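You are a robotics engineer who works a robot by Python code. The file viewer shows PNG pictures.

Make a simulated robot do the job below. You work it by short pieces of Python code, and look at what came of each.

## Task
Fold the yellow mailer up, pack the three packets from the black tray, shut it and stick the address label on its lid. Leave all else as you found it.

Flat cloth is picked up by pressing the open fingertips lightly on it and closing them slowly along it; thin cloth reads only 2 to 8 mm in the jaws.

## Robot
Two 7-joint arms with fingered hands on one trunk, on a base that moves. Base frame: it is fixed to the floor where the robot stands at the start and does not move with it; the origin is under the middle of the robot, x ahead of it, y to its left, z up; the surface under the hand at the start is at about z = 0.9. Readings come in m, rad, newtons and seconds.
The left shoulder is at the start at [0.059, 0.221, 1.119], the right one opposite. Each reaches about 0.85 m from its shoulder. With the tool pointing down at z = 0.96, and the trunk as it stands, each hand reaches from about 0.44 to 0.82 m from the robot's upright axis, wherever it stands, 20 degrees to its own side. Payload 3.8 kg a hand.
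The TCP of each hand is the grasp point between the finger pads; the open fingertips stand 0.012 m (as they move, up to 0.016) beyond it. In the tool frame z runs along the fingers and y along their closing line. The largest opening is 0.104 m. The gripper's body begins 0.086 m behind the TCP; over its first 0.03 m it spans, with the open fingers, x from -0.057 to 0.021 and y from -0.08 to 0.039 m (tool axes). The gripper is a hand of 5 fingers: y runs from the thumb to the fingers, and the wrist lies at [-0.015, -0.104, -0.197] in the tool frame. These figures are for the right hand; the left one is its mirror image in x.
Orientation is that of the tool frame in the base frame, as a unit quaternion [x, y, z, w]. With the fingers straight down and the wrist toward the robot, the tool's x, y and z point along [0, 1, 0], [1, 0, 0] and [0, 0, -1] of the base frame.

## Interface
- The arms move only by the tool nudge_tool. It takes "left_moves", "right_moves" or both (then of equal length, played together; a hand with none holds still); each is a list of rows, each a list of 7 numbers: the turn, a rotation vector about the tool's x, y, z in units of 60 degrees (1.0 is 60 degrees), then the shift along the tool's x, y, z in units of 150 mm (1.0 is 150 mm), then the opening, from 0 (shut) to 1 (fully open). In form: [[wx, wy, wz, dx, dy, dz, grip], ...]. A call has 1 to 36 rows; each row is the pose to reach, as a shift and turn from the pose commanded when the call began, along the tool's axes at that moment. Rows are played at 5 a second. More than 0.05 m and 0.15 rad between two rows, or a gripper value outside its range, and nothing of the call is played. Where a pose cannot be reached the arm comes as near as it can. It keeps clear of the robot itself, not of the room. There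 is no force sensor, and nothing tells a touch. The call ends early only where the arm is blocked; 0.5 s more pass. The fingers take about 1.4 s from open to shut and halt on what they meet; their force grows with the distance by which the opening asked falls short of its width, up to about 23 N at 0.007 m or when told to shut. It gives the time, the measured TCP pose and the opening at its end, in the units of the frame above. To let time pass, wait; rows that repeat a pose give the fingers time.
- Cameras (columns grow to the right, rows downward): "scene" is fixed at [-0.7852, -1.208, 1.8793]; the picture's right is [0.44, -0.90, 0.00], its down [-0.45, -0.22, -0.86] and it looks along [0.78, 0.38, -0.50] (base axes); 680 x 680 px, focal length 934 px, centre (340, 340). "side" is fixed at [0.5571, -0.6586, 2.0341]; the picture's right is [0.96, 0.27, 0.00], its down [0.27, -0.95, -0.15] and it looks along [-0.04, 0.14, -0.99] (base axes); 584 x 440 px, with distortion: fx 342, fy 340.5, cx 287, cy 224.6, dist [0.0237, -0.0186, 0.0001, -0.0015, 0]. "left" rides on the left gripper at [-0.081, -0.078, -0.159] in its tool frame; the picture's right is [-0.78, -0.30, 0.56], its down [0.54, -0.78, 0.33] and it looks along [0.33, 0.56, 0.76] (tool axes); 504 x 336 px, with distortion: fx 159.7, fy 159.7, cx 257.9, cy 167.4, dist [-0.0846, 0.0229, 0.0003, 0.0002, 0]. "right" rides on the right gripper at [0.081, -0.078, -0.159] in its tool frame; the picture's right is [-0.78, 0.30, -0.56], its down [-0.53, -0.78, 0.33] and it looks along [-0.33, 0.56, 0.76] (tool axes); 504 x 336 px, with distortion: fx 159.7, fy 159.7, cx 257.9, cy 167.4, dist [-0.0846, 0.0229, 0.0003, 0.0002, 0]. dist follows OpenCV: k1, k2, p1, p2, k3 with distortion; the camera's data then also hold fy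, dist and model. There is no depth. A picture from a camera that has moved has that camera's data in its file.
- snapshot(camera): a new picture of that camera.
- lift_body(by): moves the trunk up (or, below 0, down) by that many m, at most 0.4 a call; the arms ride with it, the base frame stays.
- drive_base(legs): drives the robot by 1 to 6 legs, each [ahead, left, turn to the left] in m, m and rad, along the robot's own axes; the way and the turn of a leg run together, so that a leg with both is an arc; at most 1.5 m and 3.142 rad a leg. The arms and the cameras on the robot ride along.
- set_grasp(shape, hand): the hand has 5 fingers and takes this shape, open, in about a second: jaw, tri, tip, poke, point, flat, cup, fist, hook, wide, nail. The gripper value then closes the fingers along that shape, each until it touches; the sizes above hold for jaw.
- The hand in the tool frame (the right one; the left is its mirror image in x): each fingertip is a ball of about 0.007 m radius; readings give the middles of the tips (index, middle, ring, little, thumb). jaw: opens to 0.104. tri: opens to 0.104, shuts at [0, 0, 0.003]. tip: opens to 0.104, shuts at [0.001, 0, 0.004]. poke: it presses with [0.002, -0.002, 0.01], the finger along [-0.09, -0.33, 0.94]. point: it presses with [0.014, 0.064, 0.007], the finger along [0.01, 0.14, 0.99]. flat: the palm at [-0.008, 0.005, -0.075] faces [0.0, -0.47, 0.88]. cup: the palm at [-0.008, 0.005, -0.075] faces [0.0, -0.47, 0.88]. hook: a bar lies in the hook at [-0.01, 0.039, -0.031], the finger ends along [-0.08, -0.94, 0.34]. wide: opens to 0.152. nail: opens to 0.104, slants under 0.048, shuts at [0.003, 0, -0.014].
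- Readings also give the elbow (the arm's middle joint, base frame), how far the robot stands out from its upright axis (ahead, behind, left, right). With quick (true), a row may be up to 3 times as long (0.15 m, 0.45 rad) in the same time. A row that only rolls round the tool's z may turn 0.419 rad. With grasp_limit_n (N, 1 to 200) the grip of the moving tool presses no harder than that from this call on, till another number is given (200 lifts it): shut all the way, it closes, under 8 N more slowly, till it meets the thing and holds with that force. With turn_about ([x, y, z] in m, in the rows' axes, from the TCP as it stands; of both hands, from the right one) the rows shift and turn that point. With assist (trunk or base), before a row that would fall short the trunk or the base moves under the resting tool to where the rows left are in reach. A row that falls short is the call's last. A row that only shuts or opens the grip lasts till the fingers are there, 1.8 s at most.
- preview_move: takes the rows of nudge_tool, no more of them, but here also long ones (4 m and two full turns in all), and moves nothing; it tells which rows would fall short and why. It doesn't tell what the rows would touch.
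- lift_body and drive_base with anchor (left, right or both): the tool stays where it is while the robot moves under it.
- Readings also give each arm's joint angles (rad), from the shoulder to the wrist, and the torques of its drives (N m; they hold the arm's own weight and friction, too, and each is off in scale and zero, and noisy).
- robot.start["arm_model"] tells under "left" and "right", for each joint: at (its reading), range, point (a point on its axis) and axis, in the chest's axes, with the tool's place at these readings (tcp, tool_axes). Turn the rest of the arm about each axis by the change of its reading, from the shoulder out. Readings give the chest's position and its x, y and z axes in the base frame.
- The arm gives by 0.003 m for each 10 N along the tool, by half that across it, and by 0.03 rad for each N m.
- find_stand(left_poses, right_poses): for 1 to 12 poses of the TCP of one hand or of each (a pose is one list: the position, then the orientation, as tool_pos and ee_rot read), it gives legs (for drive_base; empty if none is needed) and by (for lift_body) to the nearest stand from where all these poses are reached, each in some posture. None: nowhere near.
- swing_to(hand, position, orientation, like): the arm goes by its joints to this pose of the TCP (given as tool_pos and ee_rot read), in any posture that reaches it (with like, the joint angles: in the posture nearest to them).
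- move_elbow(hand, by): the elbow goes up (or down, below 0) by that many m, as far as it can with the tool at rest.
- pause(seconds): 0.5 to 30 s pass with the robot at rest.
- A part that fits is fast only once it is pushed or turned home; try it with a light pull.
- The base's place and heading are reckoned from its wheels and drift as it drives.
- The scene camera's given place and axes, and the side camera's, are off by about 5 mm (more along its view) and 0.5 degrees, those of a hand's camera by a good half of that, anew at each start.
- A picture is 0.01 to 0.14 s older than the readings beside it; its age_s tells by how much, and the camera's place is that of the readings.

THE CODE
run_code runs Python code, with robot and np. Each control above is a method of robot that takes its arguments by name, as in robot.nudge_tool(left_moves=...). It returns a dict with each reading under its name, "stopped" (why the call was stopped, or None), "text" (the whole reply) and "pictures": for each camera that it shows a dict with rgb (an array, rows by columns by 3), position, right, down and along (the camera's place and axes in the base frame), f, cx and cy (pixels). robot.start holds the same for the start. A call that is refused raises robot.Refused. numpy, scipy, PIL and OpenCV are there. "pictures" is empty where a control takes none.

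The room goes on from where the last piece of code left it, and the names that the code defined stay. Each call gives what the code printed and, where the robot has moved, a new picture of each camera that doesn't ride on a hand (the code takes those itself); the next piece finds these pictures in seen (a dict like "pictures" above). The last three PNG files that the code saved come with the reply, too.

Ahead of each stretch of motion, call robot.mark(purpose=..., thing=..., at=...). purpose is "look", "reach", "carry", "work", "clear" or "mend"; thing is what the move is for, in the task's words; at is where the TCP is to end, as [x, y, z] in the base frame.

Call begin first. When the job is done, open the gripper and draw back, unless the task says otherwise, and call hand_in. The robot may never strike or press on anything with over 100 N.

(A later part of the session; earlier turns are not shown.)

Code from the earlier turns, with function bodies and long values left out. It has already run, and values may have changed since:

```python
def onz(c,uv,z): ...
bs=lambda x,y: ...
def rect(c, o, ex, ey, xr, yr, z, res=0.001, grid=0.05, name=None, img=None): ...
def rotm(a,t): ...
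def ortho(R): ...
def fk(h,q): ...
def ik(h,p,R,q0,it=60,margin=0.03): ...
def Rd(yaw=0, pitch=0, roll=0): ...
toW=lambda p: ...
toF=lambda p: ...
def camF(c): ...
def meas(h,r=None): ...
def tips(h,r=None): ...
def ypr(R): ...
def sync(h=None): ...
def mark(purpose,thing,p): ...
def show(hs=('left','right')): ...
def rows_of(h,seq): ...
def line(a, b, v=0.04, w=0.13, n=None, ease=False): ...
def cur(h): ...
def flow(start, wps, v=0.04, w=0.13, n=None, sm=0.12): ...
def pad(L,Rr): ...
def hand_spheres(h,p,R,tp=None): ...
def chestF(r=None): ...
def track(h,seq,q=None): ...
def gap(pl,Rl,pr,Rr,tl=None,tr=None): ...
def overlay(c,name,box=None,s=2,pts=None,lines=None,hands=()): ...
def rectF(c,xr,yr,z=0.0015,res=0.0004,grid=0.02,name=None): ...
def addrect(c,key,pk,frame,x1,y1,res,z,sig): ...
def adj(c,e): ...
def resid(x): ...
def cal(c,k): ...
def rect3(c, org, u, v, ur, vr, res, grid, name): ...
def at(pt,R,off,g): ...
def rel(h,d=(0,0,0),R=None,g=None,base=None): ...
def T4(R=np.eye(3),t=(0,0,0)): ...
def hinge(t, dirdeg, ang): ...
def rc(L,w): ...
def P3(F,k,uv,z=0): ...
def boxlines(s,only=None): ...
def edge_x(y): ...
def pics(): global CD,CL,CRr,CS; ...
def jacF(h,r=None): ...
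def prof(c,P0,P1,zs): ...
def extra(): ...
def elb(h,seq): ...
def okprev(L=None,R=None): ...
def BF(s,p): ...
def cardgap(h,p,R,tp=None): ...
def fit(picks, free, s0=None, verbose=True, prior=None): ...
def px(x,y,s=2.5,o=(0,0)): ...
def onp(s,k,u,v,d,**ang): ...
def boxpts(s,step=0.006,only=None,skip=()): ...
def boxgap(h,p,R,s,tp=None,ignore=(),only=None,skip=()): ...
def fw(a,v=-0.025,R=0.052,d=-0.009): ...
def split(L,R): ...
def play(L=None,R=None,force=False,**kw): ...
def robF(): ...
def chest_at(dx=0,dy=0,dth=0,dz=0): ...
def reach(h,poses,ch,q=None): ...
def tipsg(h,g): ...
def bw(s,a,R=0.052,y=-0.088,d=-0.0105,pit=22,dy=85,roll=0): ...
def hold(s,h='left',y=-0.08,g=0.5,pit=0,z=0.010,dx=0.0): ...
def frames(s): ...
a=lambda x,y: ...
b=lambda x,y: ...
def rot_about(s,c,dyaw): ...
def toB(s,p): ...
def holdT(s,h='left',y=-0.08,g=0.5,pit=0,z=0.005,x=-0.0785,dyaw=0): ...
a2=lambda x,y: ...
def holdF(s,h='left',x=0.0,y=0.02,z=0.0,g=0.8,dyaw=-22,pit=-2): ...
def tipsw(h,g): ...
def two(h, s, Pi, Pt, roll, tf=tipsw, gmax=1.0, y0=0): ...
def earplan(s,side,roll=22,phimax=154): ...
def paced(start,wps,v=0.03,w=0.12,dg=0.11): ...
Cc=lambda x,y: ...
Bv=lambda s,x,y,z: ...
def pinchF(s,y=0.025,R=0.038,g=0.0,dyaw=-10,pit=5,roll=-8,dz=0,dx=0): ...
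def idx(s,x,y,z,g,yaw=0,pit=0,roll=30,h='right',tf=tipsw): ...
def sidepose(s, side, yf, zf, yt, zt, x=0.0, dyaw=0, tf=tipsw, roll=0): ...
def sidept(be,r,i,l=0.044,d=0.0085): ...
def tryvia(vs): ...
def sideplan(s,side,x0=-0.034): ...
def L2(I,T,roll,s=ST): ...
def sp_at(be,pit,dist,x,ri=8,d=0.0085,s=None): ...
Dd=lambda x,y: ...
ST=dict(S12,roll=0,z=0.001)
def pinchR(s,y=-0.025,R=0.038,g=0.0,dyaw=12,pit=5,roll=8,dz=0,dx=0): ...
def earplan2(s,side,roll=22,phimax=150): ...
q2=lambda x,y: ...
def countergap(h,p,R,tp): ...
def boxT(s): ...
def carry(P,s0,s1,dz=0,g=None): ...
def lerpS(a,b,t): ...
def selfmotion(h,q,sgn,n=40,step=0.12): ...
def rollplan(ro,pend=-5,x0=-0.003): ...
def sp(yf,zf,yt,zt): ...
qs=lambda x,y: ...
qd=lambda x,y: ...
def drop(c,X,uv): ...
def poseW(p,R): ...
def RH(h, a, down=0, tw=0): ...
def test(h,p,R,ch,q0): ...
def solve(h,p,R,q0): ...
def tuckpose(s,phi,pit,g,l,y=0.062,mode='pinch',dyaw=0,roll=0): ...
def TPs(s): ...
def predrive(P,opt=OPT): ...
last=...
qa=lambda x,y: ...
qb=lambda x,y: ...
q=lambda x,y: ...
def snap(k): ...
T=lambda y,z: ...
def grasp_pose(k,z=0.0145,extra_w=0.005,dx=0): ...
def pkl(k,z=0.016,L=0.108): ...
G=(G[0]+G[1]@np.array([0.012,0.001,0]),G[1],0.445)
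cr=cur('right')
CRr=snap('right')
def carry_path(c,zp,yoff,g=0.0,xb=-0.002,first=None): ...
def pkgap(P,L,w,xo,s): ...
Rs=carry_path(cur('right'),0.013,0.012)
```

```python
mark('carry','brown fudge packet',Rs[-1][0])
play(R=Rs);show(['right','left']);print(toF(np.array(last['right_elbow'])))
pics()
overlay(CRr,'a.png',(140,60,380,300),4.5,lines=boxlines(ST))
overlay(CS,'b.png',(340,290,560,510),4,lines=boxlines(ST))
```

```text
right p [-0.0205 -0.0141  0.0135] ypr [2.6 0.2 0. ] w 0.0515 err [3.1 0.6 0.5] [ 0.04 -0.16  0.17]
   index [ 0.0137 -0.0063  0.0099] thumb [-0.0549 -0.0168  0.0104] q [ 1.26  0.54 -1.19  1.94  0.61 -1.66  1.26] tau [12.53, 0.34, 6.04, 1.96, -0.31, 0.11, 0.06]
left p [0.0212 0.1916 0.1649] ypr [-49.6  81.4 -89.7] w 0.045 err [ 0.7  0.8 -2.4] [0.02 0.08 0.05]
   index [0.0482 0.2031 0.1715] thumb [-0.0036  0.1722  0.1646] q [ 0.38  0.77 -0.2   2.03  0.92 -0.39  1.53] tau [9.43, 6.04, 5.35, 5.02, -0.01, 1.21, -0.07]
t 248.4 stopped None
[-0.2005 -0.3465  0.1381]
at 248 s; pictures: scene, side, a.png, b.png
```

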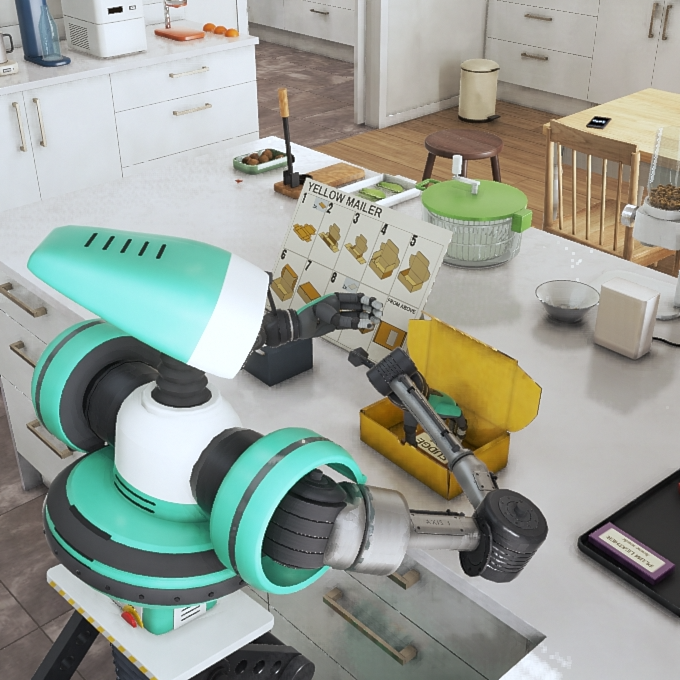

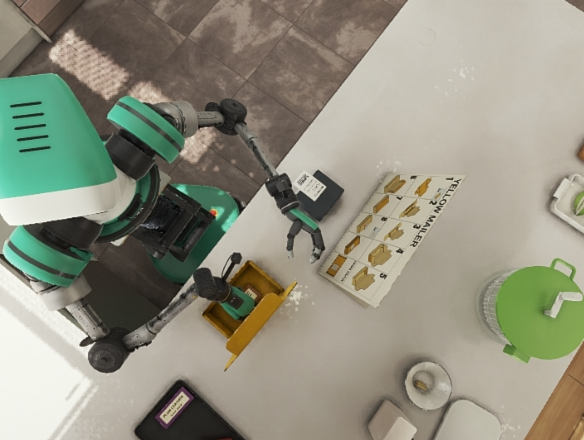

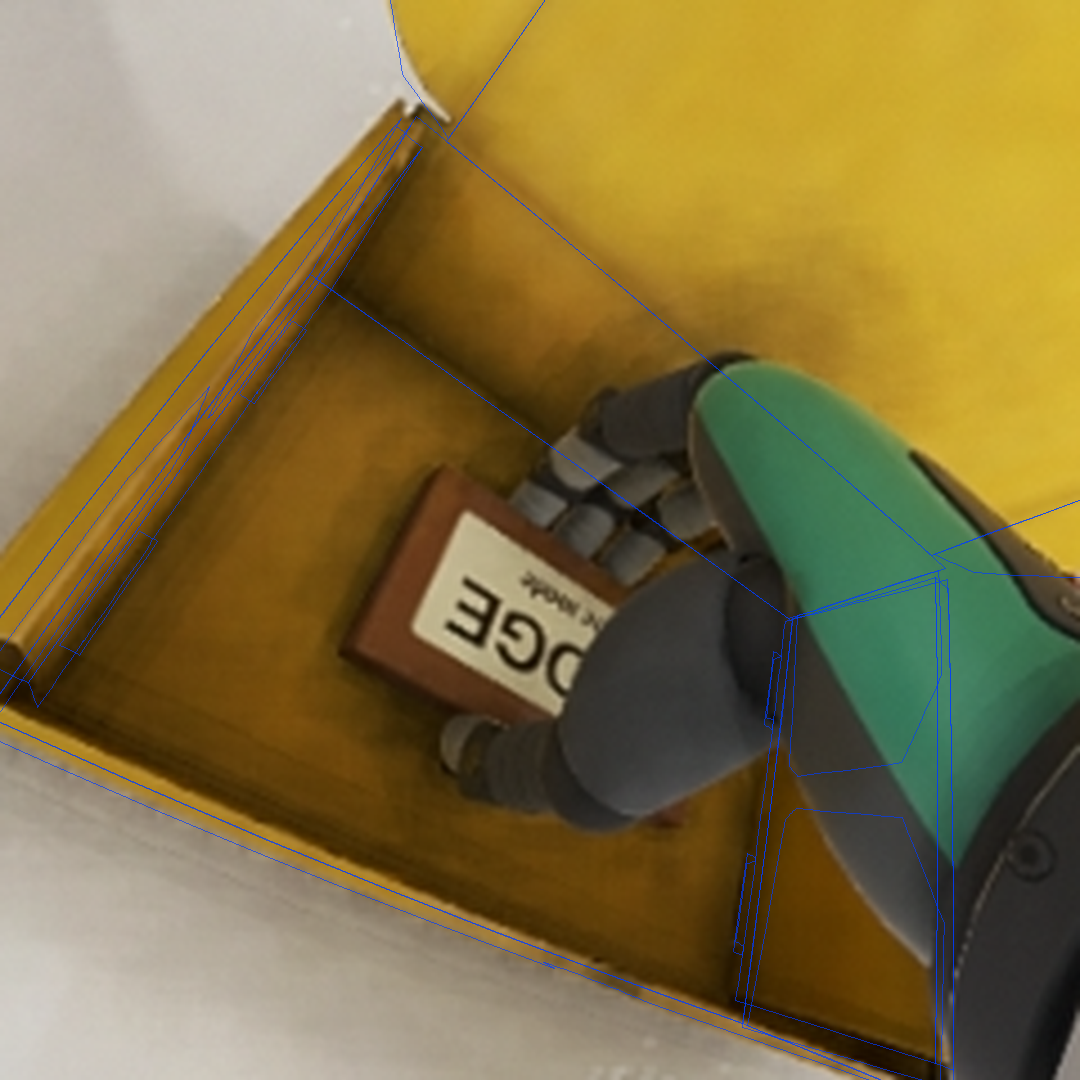

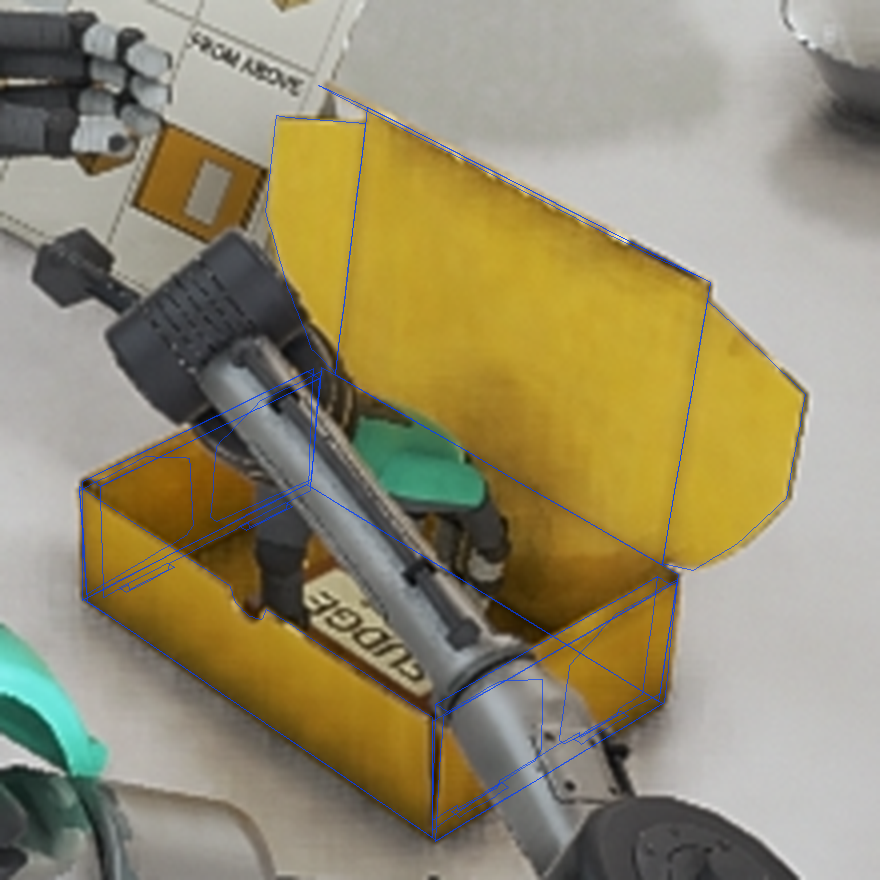

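```python
def leave_path(c,g,G,via=()):
    Rb=Rd(ST['yaw'],0,0);pb=toB(ST,c[0])
    w=[(BF(ST,(pb[0]-0.003,pb[1],0.098)),Rb,g),(BF(ST,(-0.018,-0.15,0.104)),Rb,g)]+list(via)+[(G[0]+[-0.002,0.002,0.055],G[1],G[2]),(G[0]+[0,0,0.016],G[1],G[2])]
    return flow((c[0],c[1],g),w,v=0.045,w=0.13,sm=0.07)+[(G[0]+[0,0,0.005],G[1],G[2]),G]
c=cur('right');g=0.42
G=(np.array([0.0385,-0.3905,0.014]),Rd(0,0,0),g)
Rs=leave_path(c,g,G)
for P in Rs:print(P[0].round(3),boxgap('right',P[0],P[1],ST,tipsw('right',g)))
mark('clear','brown fudge packet',c[0])
play(R=[(c[0],c[1],g)]);print(last['right_fingertips'])
mark('reach','purple plum leather packet',G[0])
play(R=Rs);show(['right']);print(tips('right').round(4))
pics()
overlay(CRr,'a.png',(170,100,330,290),6,lines=[pkl('purple',0.0155,0.119),pkl('red',0.0165,0.0995)],pts=list(tips('right')))
overlay(CS,'b.png',(340,290,560,510),4,lines=boxlines(ST))
```

```text
[-0.024 -0.015  0.027] (0.0053, 37, 'front')
[-0.025 -0.015  0.066] (0.0169, 19, 'lid')
[-0.027 -0.032  0.095] (0.022, 19, 'lid')
[-0.029 -0.073  0.1  ] (0.026, 19, 'lid')
[-0.031 -0.119  0.102] (0.0231, 22, 'rr')
[-0.031 -0.163  0.103] (0.0315, 16, 'rr')
[-0.023 -0.207  0.099] (0.0338, 13, 'dr')
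[-0.009 -0.249  0.092] (0.06, 13, 'dr')
[ 0.005 -0.291  0.085] (0.0989, 12, 'dr')
[ 0.018 -0.334  0.078] (0.1379, 7, 'dr')
[ 0.031 -0.372  0.068] (0.151, 3, 'dr')
[ 0.038 -0.39   0.044] (0.1518, 3, 'dr')
[ 0.038 -0.39   0.03 ] (0.1496, 3, 'dr')
[ 0.038 -0.39   0.019] (0.1484, 3, 'dr')
[ 0.038 -0.39   0.014] (0.1481, 3, 'dr')
[[0.0056, 0.0373, 0.0046], [-0.0108, 0.0402, 0.0039], [-0.0286, 0.0393, -0.0005], [-0.0422, 0.0403, -0.0118], [-0.0004, -0.0416, 0.0023]]
right p [ 0.0413 -0.3902  0.0144] ypr [0.2 0.4 0. ] w 0.0629 err [2.8 0.3 0.4] [ 0.01 -0.41  0.16]
   index [ 0.0807 -0.3845  0.0108] thumb [ 0.0018 -0.3916  0.0111] q [ 0.95  1.47 -0.84  1.85  1.15 -0.99  0.59] tau [8.26, 6.45, 7.11, -0.05, -0.2, 0.4, -0.01]
t 253.4 stopped None
[[ 0.0807 -0.3845  0.0108]
 [ 0.0798 -0.4012  0.0103]
 [ 0.0809 -0.4181  0.0143]
 [ 0.0801 -0.4316  0.0266]
 [ 0.0018 -0.3916  0.0111]]
at 253 s; pictures: scene, side, a.png, b.png
```

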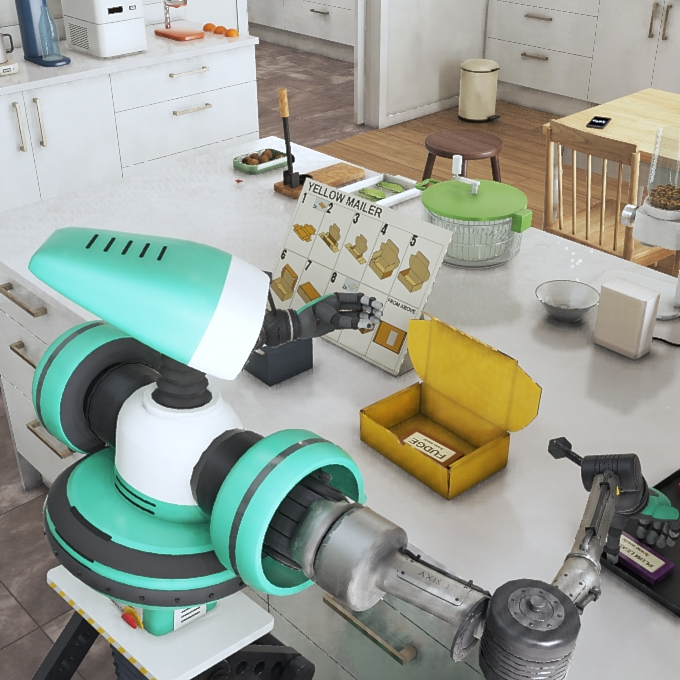

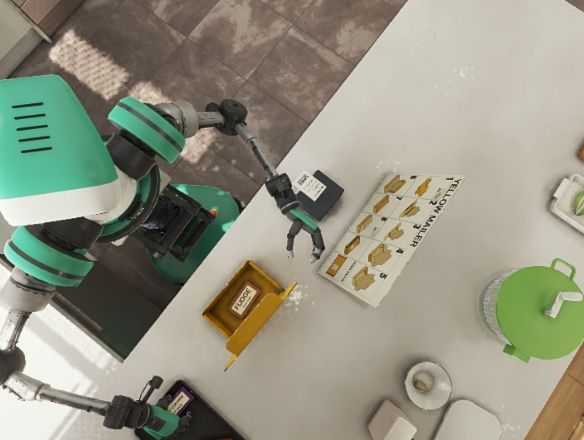

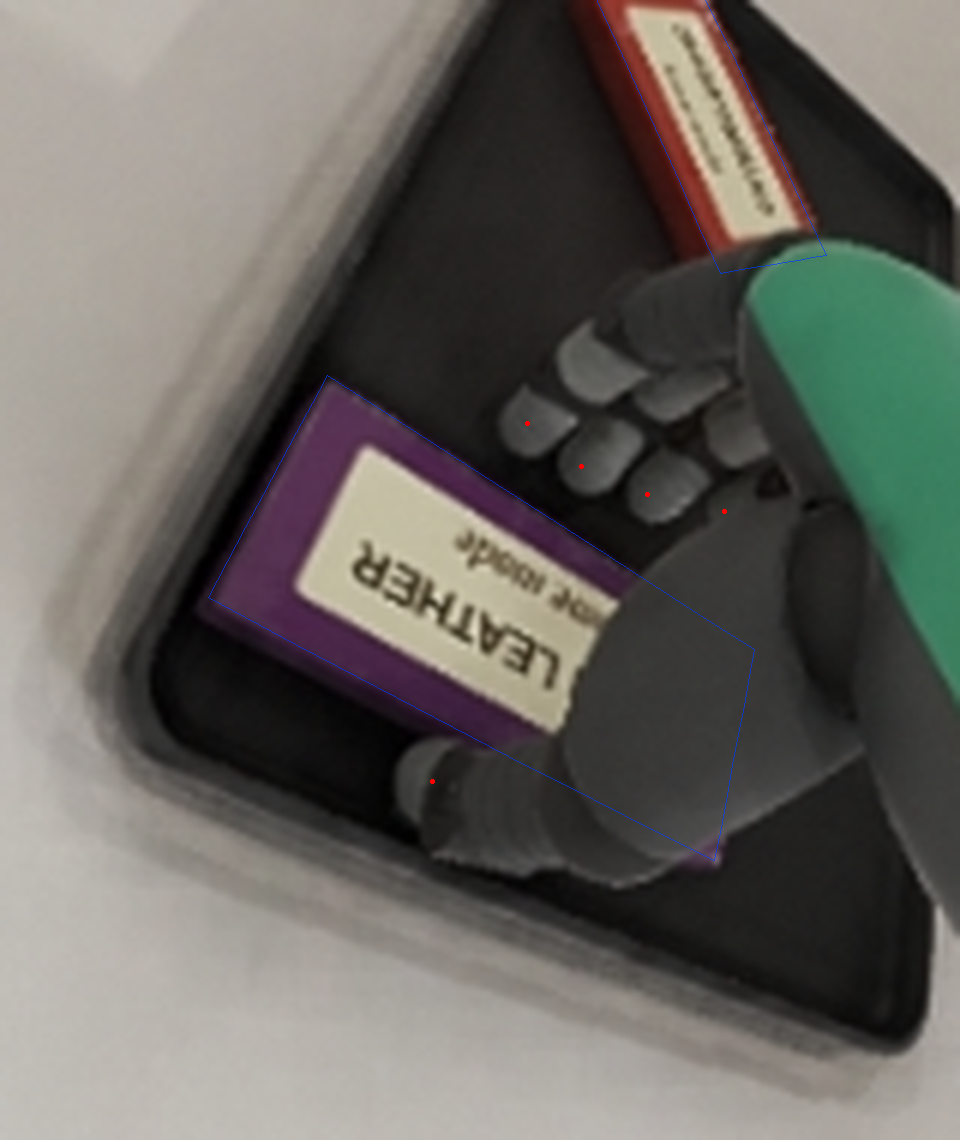

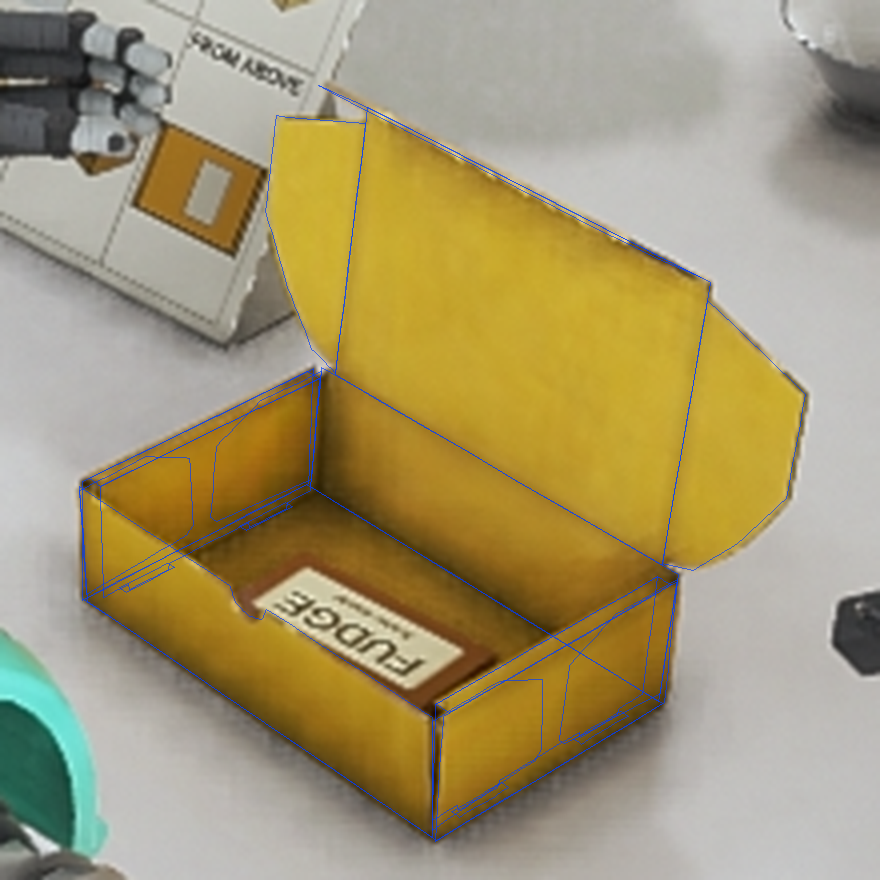

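```python
cr=cur('right')
c=(cr[0]+[-0.004,0,-0.0005],cr[1],0.0)
play(R=[(c[0],c[1],0.33),c,c]);show(['right']);print(last['right_fingertips'])
if 0.036<last['right_gripper_width']<0.056:
    lift=(c[0]+[0,0,0.012],c[1],0.0)
    Rs=[lift]+carry_path(lift,0.0285,0.006,xb=-0.003,first=(c[0]+[-0.012,0.03,0.065],c[1],0.0))
    print(min(boxgap('right',P[0],P[1],ST) for P in Rs),min(pkgap(P,0.119,0.049,-0.008,ST) for P in Rs),elb('right',Rs))
    mark('carry','purple plum leather packet',Rs[-1][0])
    play(R=Rs);show(['right'])
pics()
overlay(CRr,'a.png',(140,60,380,300),4.5,lines=boxlines(ST))
overlay(CS,'b.png',(340,290,560,510),4,lines=boxlines(ST))
```

```text
right p [ 0.0388 -0.3898  0.0156] ypr [0.2 0.4 0. ] w 0.0446 err [4.3 0.7 2.1] [ 0.01 -0.41  0.16]
   index [ 0.0658 -0.3834  0.0121] thumb [ 0.0039 -0.3907  0.0122] q [ 0.94  1.48 -0.84  1.86  1.15 -0.98  0.6 ] tau [6.83, 7.15, 6.21, -0.24, -0.15, 0.24, 0.04]
t 254.5 stopped None
[[0.0063, 0.027, 0.0037], [-0.011, 0.0265, 0.0041], [-0.0276, 0.0261, -0.0001], [-0.0413, 0.0255, -0.0117], [-0.0008, -0.0349, 0.0031]]
(0.0082, 37, 'front') (0.0137, 'base') ('ikerr 0.0002', 'elbow', array([-0.199, -0.349,  0.136]), 'q4', np.float64(1.87), np.float64(2.2), 'q6', np.float64(-1.83))
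right p [-0.0236 -0.0199  0.0262] ypr [2.7 0.2 0. ] w 0.043 err [ 0.8  0.7 -2.3] [ 0.04 -0.16  0.33]
   index [ 0.0031 -0.0124  0.0226] thumb [-0.0562 -0.0221  0.0232] q [ 1.26  0.55 -1.15  1.96  0.63 -1.69  1.24] tau [14.37, 0.19, 7.34, 2.09, -0.77, 0.22, 0.06]
t 258.4 stopped None
at 258 s; pictures: scene, side, a.png, b.png
```

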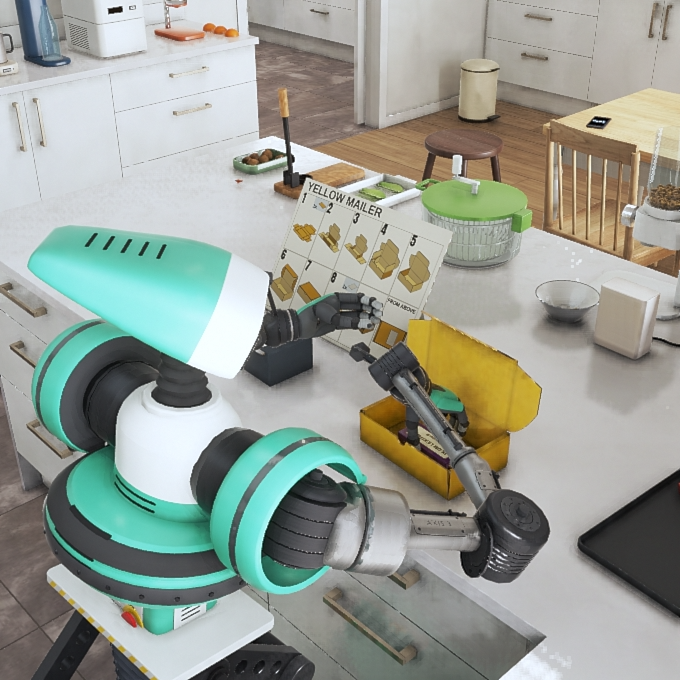

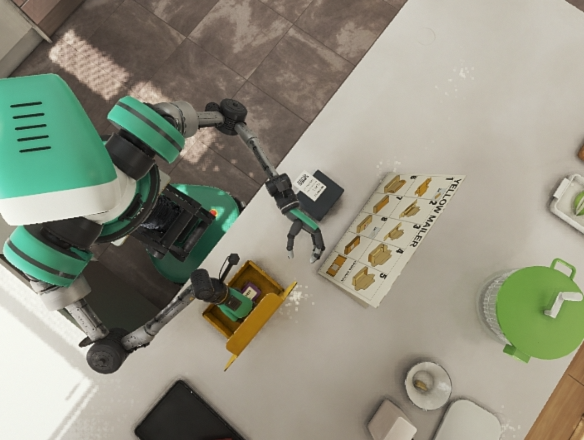

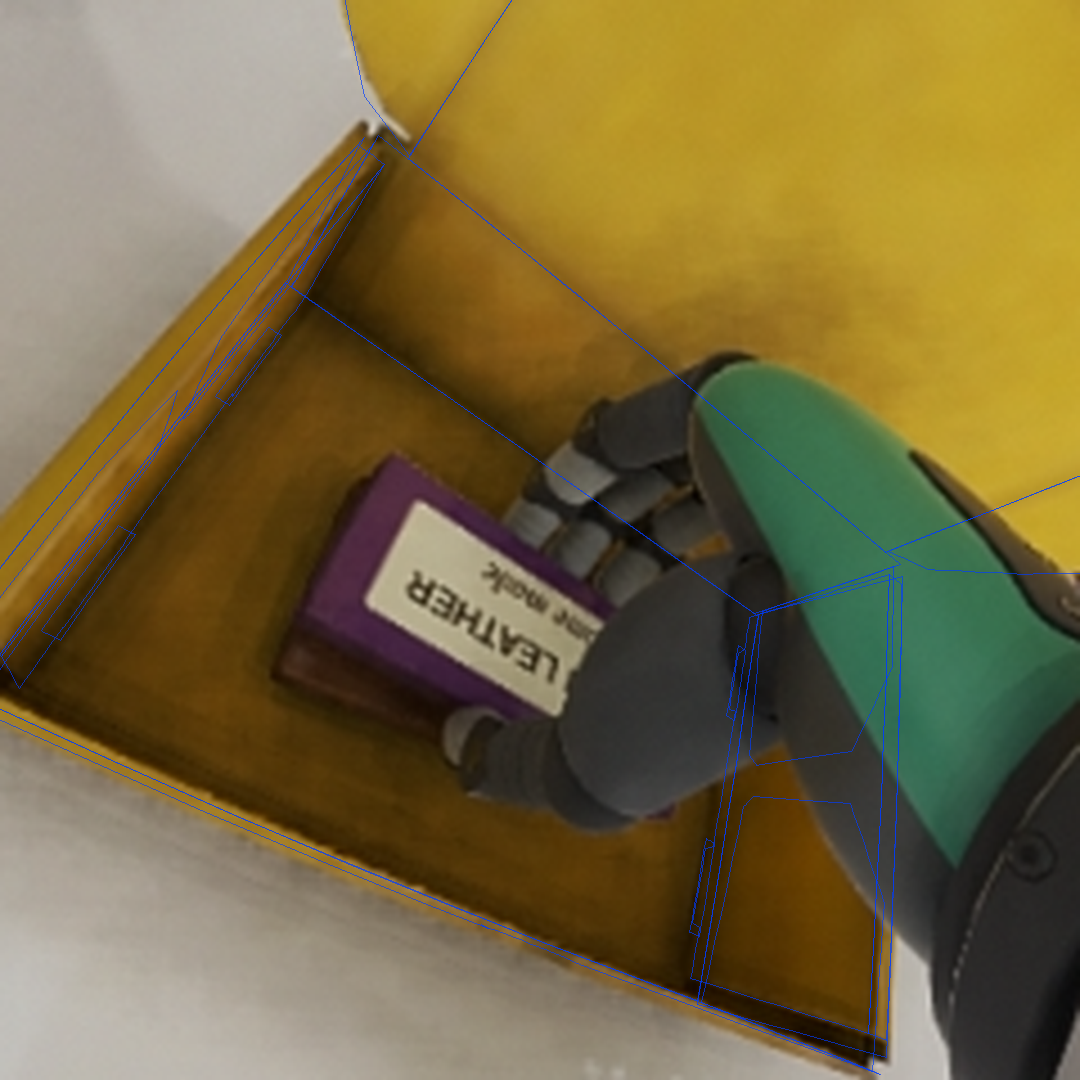

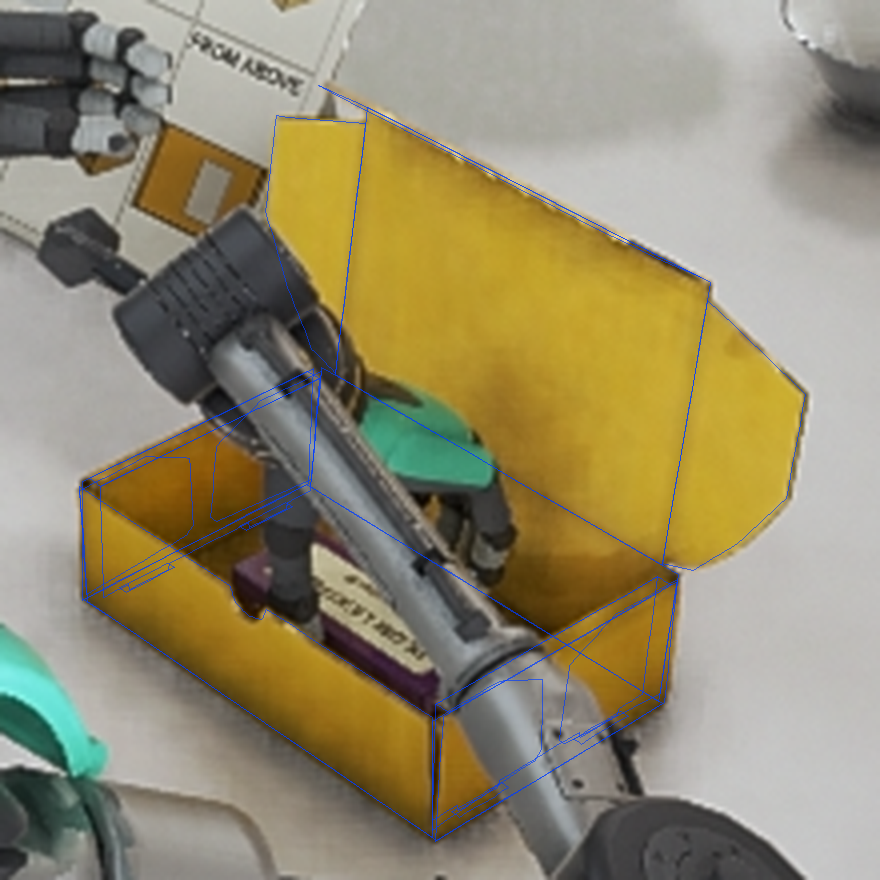

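```python
c=cur('right');g=0.42
Rr=Rd(-43.2,0,0)
G=(np.array([0.2085,-0.4025,0.0148])+Rr@np.array([0.007,0,0]),Rr,0.48)
Rs=leave_path(c,g,G,via=[(np.array([0.03,-0.31,0.10]),Rd(-12,0,0),0.44)])
print(len(Rs),[boxgap('right',P[0],P[1],ST,tipsw('right',P[2]))[0] for P in Rs],elb('right',Rs))
if okprev(R=Rs):
    mark('clear','purple plum leather packet',c[0])
    play(R=[(c[0],c[1],g)]);print(last['right_fingertips'])
    mark('reach','red packet',G[0])
    play(R=Rs);show(['right']);print(tips('right').round(4))
    pics()
    overlay(CRr,'a.png',(170,100,330,290),6,lines=[pkl('red',0.0165,0.0995)],pts=list(tips('right')))
    overlay(CS,'b.png',(340,290,560,510),4,lines=boxlines(ST))
```

```text
18 [0.0086, 0.0189, 0.0236, 0.0273, 0.0239, 0.0306, 0.0342, 0.066, 0.0882, 0.0889, 0.0776, 0.0809, 0.1087, 0.1402, 0.1386, 0.1355, 0.1325, 0.1313] ('ikerr 0.0002', 'elbow', array([-0.197, -0.347,  0.142]), 'q4', np.float64(0.83), np.float64(2.19), 'q6', np.float64(-1.81))
[[0.006, 0.0392, 0.0038], [-0.0107, 0.0377, 0.0044], [-0.0283, 0.039, 0.0], [-0.0425, 0.0415, -0.0123], [0.0001, -0.0404, 0.0027]]
right p [ 0.2153 -0.3968  0.0143] ypr [-43.2   0.3   0.2] w 0.0713 err [ 2.   0.6 -0.5] [-0.05 -0.32 -0.01]
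   index [ 0.251  -0.4221  0.0104] thumb [ 0.1825 -0.3661  0.0116] q [ 1.41  0.65 -0.97  0.82  0.58 -1.32  1.  ] tau [16.36, 2.61, 4.6, 2.69, -0.55, 0.23, 0.03]
t 263.9 stopped None
[[ 0.251  -0.4221  0.0104]
 [ 0.2398 -0.4351  0.0108]
 [ 0.2286 -0.4471  0.0143]
 [ 0.2185 -0.4588  0.0277]
 [ 0.1825 -0.3661  0.0116]]
at 264 s; pictures: scene, side, a.png, b.png
```

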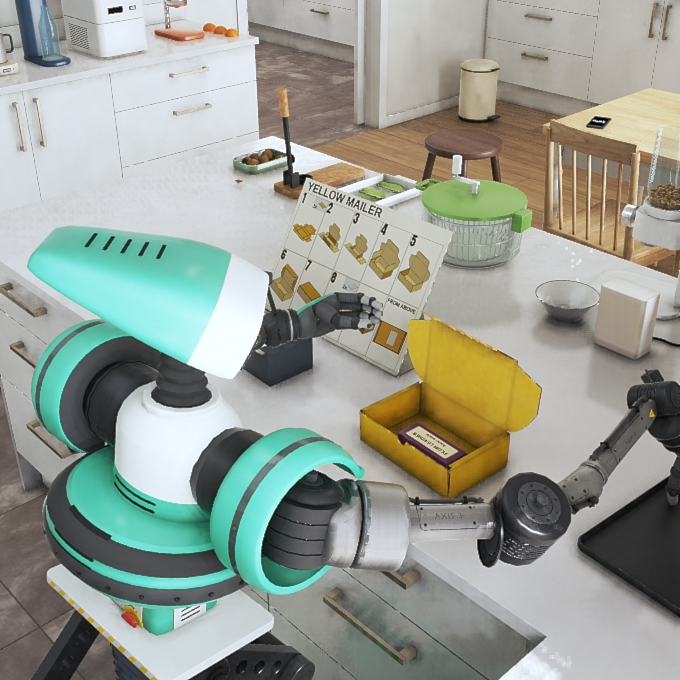

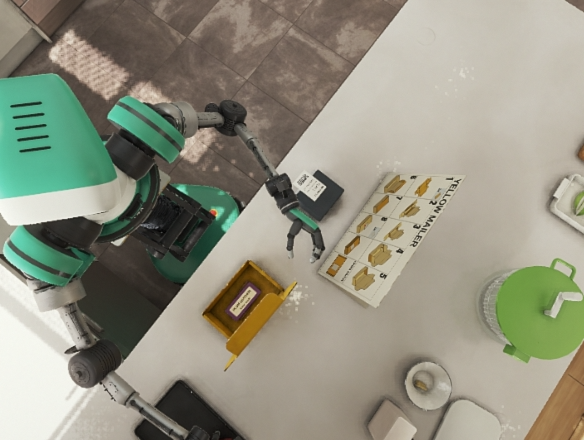

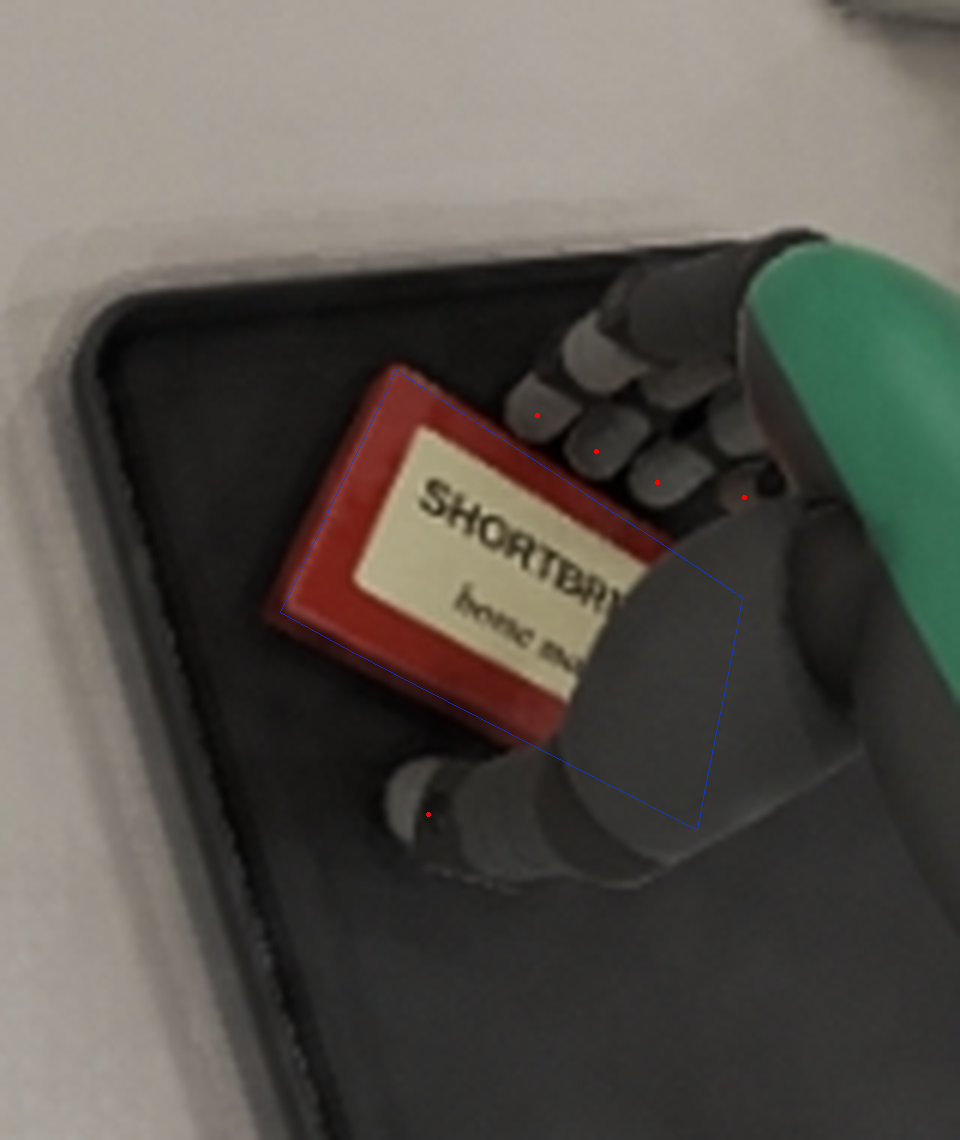

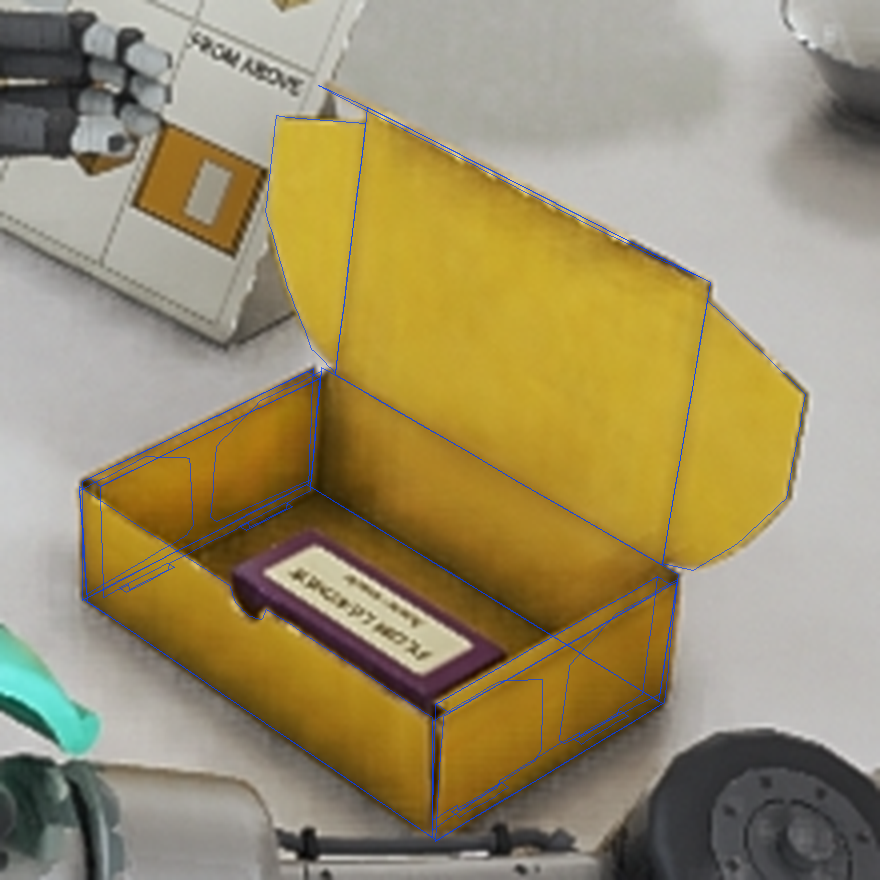

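```python
cs=camF(CS);q=lambda x,y:px(x,y,4,(340,290))
print([toB(ST,np.mean([onz(cs,np.array(q(*p)),z) for p in((264,573),(316,546),(474,646),(420,677))],0)).round(4) for z in(0.024,0.028)])
cr=cur('right')
c=(cr[0]+cr[1]@np.array([0,0.001,0]),cr[1],0.0)
play(R=[(cr[0],cr[1],0.0)]);c=cur('right');show(['right']);print(last['right_fingertips'])
if 0.04<last['right_gripper_width']<0.06:
    lift=(c[0]+[0,0,0.012],c[1],0.0);Rb=Rd(ST['yaw'],0,0);zp=0.040;xb=-0.003;yo=0.006
    w=[(c[0]+[-0.03,0.015,0.055],Rd(-38,0,0),0.0),(np.array([0.03,-0.31,0.108]),Rd(-12,0,0),0.0),(BF(ST,(-0.018,-0.16,0.114)),Rb,0.0),(BF(ST,(xb-0.002,yo-0.004,0.106)),Rb,0.0),(BF(ST,(xb,yo,zp+0.012)),Rb,0.0)]
    Rs=[lift]+flow(lift,w,v=0.042,w=0.13,sm=0.07)+[(BF(ST,(xb,yo,zp+0.003)),Rb,0.0),(BF(ST,(xb,yo,zp)),Rb,0.0)]
    print(min(boxgap('right',P[0],P[1],ST) for P in Rs),min(pkgap(P,0.1,0.055,-0.008,ST) for P in Rs),elb('right',Rs))
    mark('carry','red shortbread packet',Rs[-1][0])
    play(R=Rs);show(['right'])
pics()
overlay(CRr,'a.png',(140,60,380,300),4.5,lines=boxlines(ST))
overlay(CS,'b.png',(340,290,560,510),4,lines=boxlines(ST))
```

```text
[array([-0.0019, -0.0003,  0.024 ]), array([-0.0059, -0.0041,  0.028 ])]
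right p [ 0.215  -0.3969  0.0146] ypr [-43.2   0.3   0.2] w 0.0545 err [ 1.7  0.5 -0.2] [-0.05 -0.32 -0.01]
   index [ 0.2423 -0.4146  0.0113] thumb [ 0.1891 -0.3724  0.0116] q [ 1.41  0.65 -0.97  0.82  0.58 -1.32  1.  ] tau [16.54, 1.61, 4.24, 2.19, -0.36, 0.27, -0.01]
t 264.9 stopped None
[[0.0058, 0.032, 0.0035], [-0.0108, 0.034, 0.0047], [-0.0268, 0.0338, 0.0002], [-0.0417, 0.033, -0.0117], [0.0001, -0.0357, 0.0028]]
(0.0115, 37, 'front') (0.0252, 'base') ('ikerr 0.0002', 'elbow', array([-0.197, -0.348,  0.144]), 'q4', np.float64(0.83), np.float64(2.19), 'q6', np.float64(-1.82))
right p [-0.0226 -0.0192  0.0397] ypr [2.3 0.4 0.2] w 0.0487 err [ 1.7  1.5 -0.3] [ 0.18 -0.37 -0.08]
   index [ 0.0074 -0.0119  0.0358] thumb [-0.0579 -0.0217  0.0367] q [ 1.28  0.54 -1.14  1.97  0.65 -1.71  1.25] tau [13.47, 0.27, 6.51, 1.09, -0.67, 0.25, -0.01]
t 269.0 stopped None
at 269 s; pictures: scene, side, a.png, b.png
```

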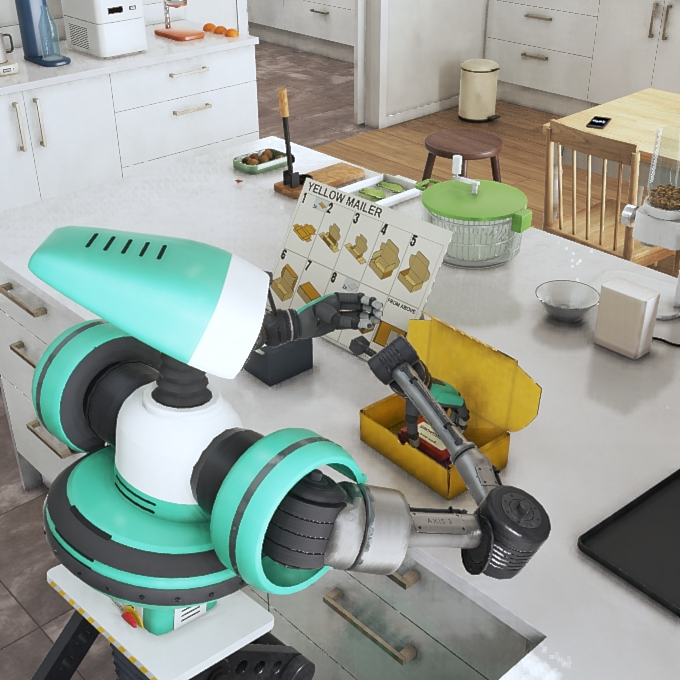

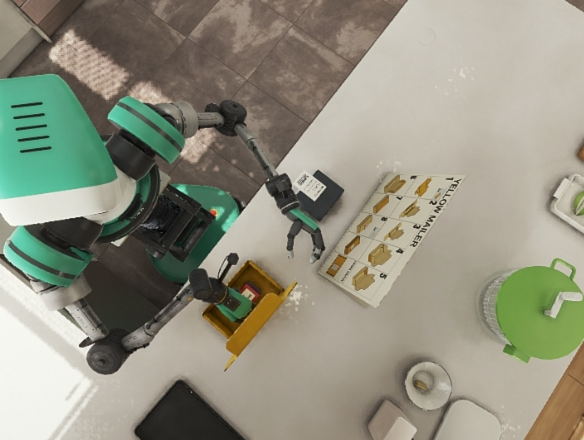

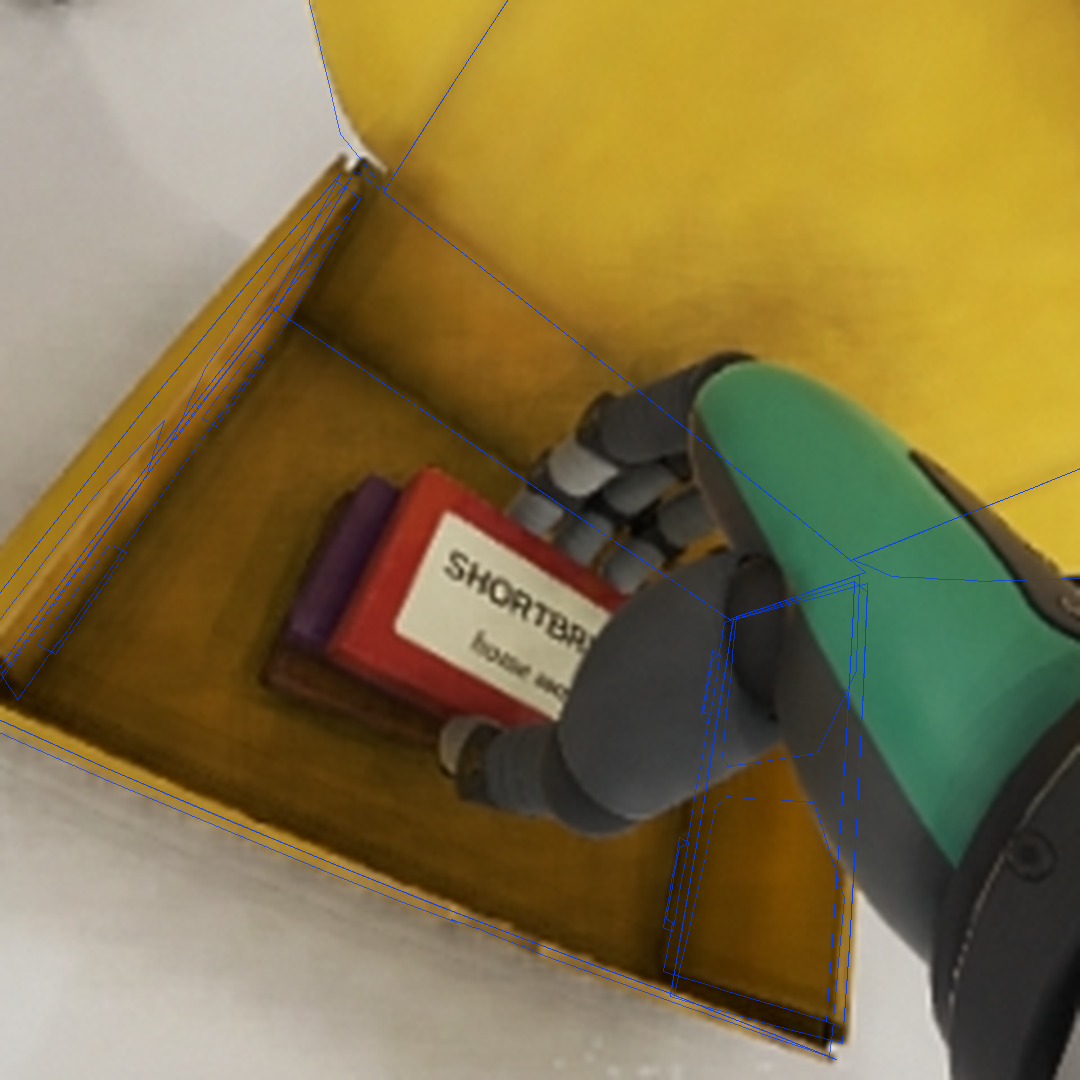

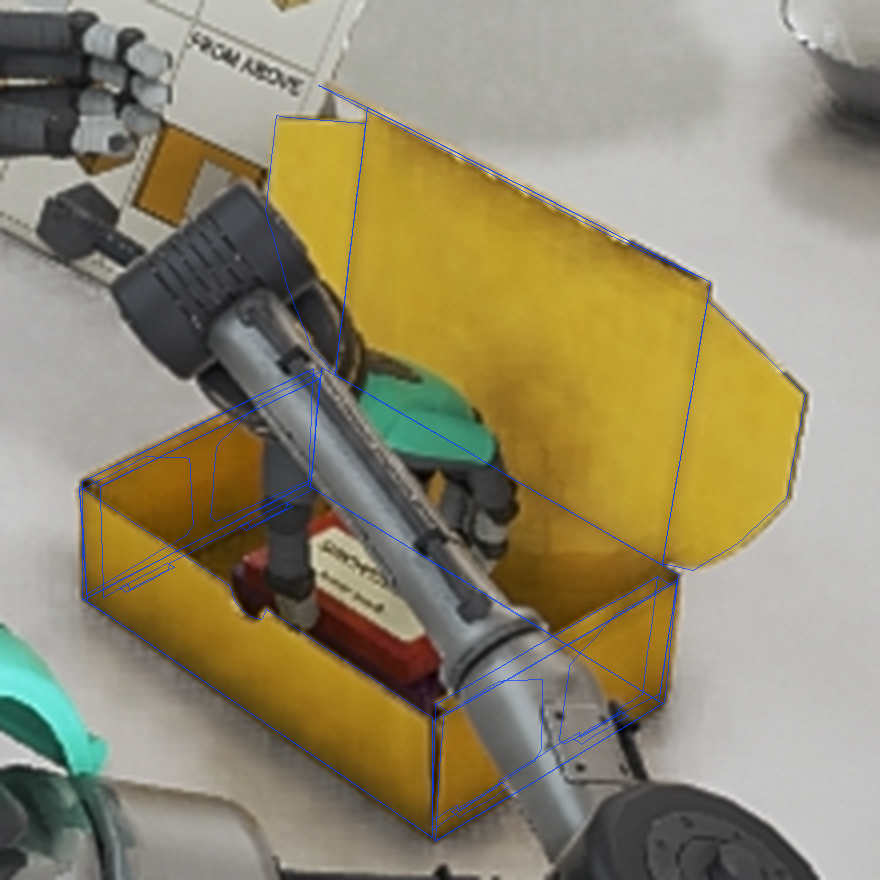

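```python
def flappose(s,h,phi,a,g,theta=None,down=0,u=0.037,v=0.100,out=0):
    k='dr' if h=='right' else 'dl';sg=1 if h=='right' else -1
    ang={k:phi}
    if theta is not None:ang['lid']=180-theta-s['back']
    R=RH(h,s['yaw']+sg*a,down)
    return(onp(s,k,u+out,sg*v,0,**ang)-R@np.array([0,0,0.0035]),R,g)
th0=180-ST['back']-ST['lid'];print('lid direction',th0)
def flapplan(s):
    th0=180-s['back']-s['lid']
    st=[(0,60,0.3,th0,12,0.04),(0,60,0.25,th0,12,0),(5,60,0,th0,12,0),(25,42,0,th0,12,0),(45,30,0,th0,12,0),(70,25,0,th0,12,0),(101,23,0,th0,12,0),(101,23,0,80,11,0),(101,23,0,65,10,0),(100,23,0,56,10,0),(98,23,0,49,10,0)]
    return [({h:flappose(s,h,ph,a,g,th,dn,out=o) for h in('left','right')},dict(s,dl=ph,dr=ph,lid=180-th-s['back'])) for ph,a,g,th,dn,o in st]
FP=flapplan(ST)
for P,s in FP:
    A,B_=P['left'],P['right'];tl=tipsw('left',A[2]);tr=tipsw('right',B_[2])
    print(round(s['dr']),round(180-s['lid']-s['back']),toB(ST,B_[0]).round(3),boxgap('right',B_[0],B_[1],s,tr,skip=('dr',)),gap(A[0],A[1],B_[0],B_[1],tl,tr),cardgap('left',A[0],A[1],tl.tolist()))
for h in('left','right'):
    for r in reach(h,[P[h] for P,s in FP],chestF()):print(h,r)
```

```text
lid direction 95.40197884746053
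0 95 [ 0.08  -0.177  0.165] (0.0598, 40, 'lid') (0.3041, (40, 40)) 0.0794
0 95 [ 0.08  -0.137  0.165] (0.0261, 40, 'lid') (0.2279, (40, 40)) 0.0898
5 95 [ 0.077 -0.137  0.165] (0.027, 40, 'lid') (0.2466, (40, 40)) 0.1014
25 95 [ 0.064 -0.133  0.167] (0.0276, 40, 'lid') (0.2359, (40, 40)) 0.1288
45 95 [ 0.053 -0.125  0.168] (0.029, 40, 'lid') (0.1754, (0, 0)) 0.1479
70 95 [ 0.044 -0.111  0.168] (0.0284, 16, 'lid') (0.1092, (0, 0)) 0.1641
101 95 [ 0.043 -0.091  0.169] (0.0254, 16, 'lid') (0.0541, (0, 0)) 0.1766
101 80 [ 0.016 -0.091  0.158] (0.0239, 16, 'lid') (0.0545, (0, 0)) 0.1911
101 65 [-0.006 -0.091  0.141] (0.0227, 16, 'lid') (0.0548, (0, 0)) 0.2
100 56 [-0.017 -0.092  0.128] (0.0151, 34, 'rr') (0.056, (0, 0)) 0.2024
98 49 [-0.024 -0.093  0.117] (0.004, 34, 'rr') (0.0586, (0, 0)) 0.2024
left ok  q4 1.99 q5 0.72 q6 -0.72 q7 1.56 el [-0.41  0.37  0.04]
left ok  q4 2.01 q5 0.57 q6 -0.78 q7 1.62 el [-0.4   0.34  0.02]
left ok  q4 2.02 q5 0.57 q6 -0.78 q7 1.63 el [-0.4   0.34  0.02]
left ok  q4 2.17 q5 -0.05 q6 -1.04 q7 1.88 el [-0.41  0.28 -0.01]
left ok  q4 2.20 q5 -0.43 q6 -1.20 q7 1.99 el [-0.4   0.23 -0.03]
left ok  q4 2.18 q5 -0.60 q6 -1.28 q7 2.04 el [-0.4   0.21 -0.03]
left ok  q4 2.14 q5 -0.70 q6 -1.33 q7 2.08 el [-0.4   0.19 -0.03]
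left ok  q4 2.22 q5 -0.76 q6 -1.32 q7 2.12 el [-0.42  0.2  -0.04]
left ok  q4 2.28 q5 -0.82 q6 -1.29 q7 2.18 el [-0.45  0.21 -0.04]
left ok  q4 2.30 q5 -0.86 q6 -1.28 q7 2.22 el [-0.46  0.21 -0.05]
left ok  q4 2.31 q5 -0.88 q6 -1.26 q7 2.25 el [-0.47  0.22 -0.05]
right ok  q4 2.14 q5 0.43 q6 -0.40 q7 2.38 el [-0.38 -0.53  0.17]
right ok  q4 2.17 q5 0.40 q6 -0.54 q7 2.30 el [-0.35 -0.51  0.14]
right ok  q4 2.18 q5 0.39 q6 -0.55 q7 2.32 el [-0.36 -0.51  0.14]
right ok  q4 2.34 q5 0.00 q6 -1.06 q7 2.44 el [-0.34 -0.47  0.08]
right ok  q4 2.37 q5 -0.25 q6 -1.39 q7 2.45 el [-0.32 -0.43  0.05]
right ok  q4 2.36 q5 -0.38 q6 -1.54 q7 2.44 el [-0.31 -0.4   0.03]
right ok  q4 2.32 q5 -0.46 q6 -1.62 q7 2.43 el [-0.29 -0.37  0.03]
right ok  q4 2.39 q5 -0.54 q6 -1.64 q7 2.47 el [-0.31 -0.38  0.02]
right ok  q4 2.44 q5 -0.62 q6 -1.64 q7 2.53 el [-0.33 -0.39  0.02]
right ok  q4 2.46 q5 -0.66 q6 -1.64 q7 2.56 el [-0.34 -0.4   0.02]
right ok  q4 2.47 q5 -0.70 q6 -1.63 q7 2.60 el [-0.35 -0.41  0.02]
at 269 s; pictures: none, as the robot has not moved
```

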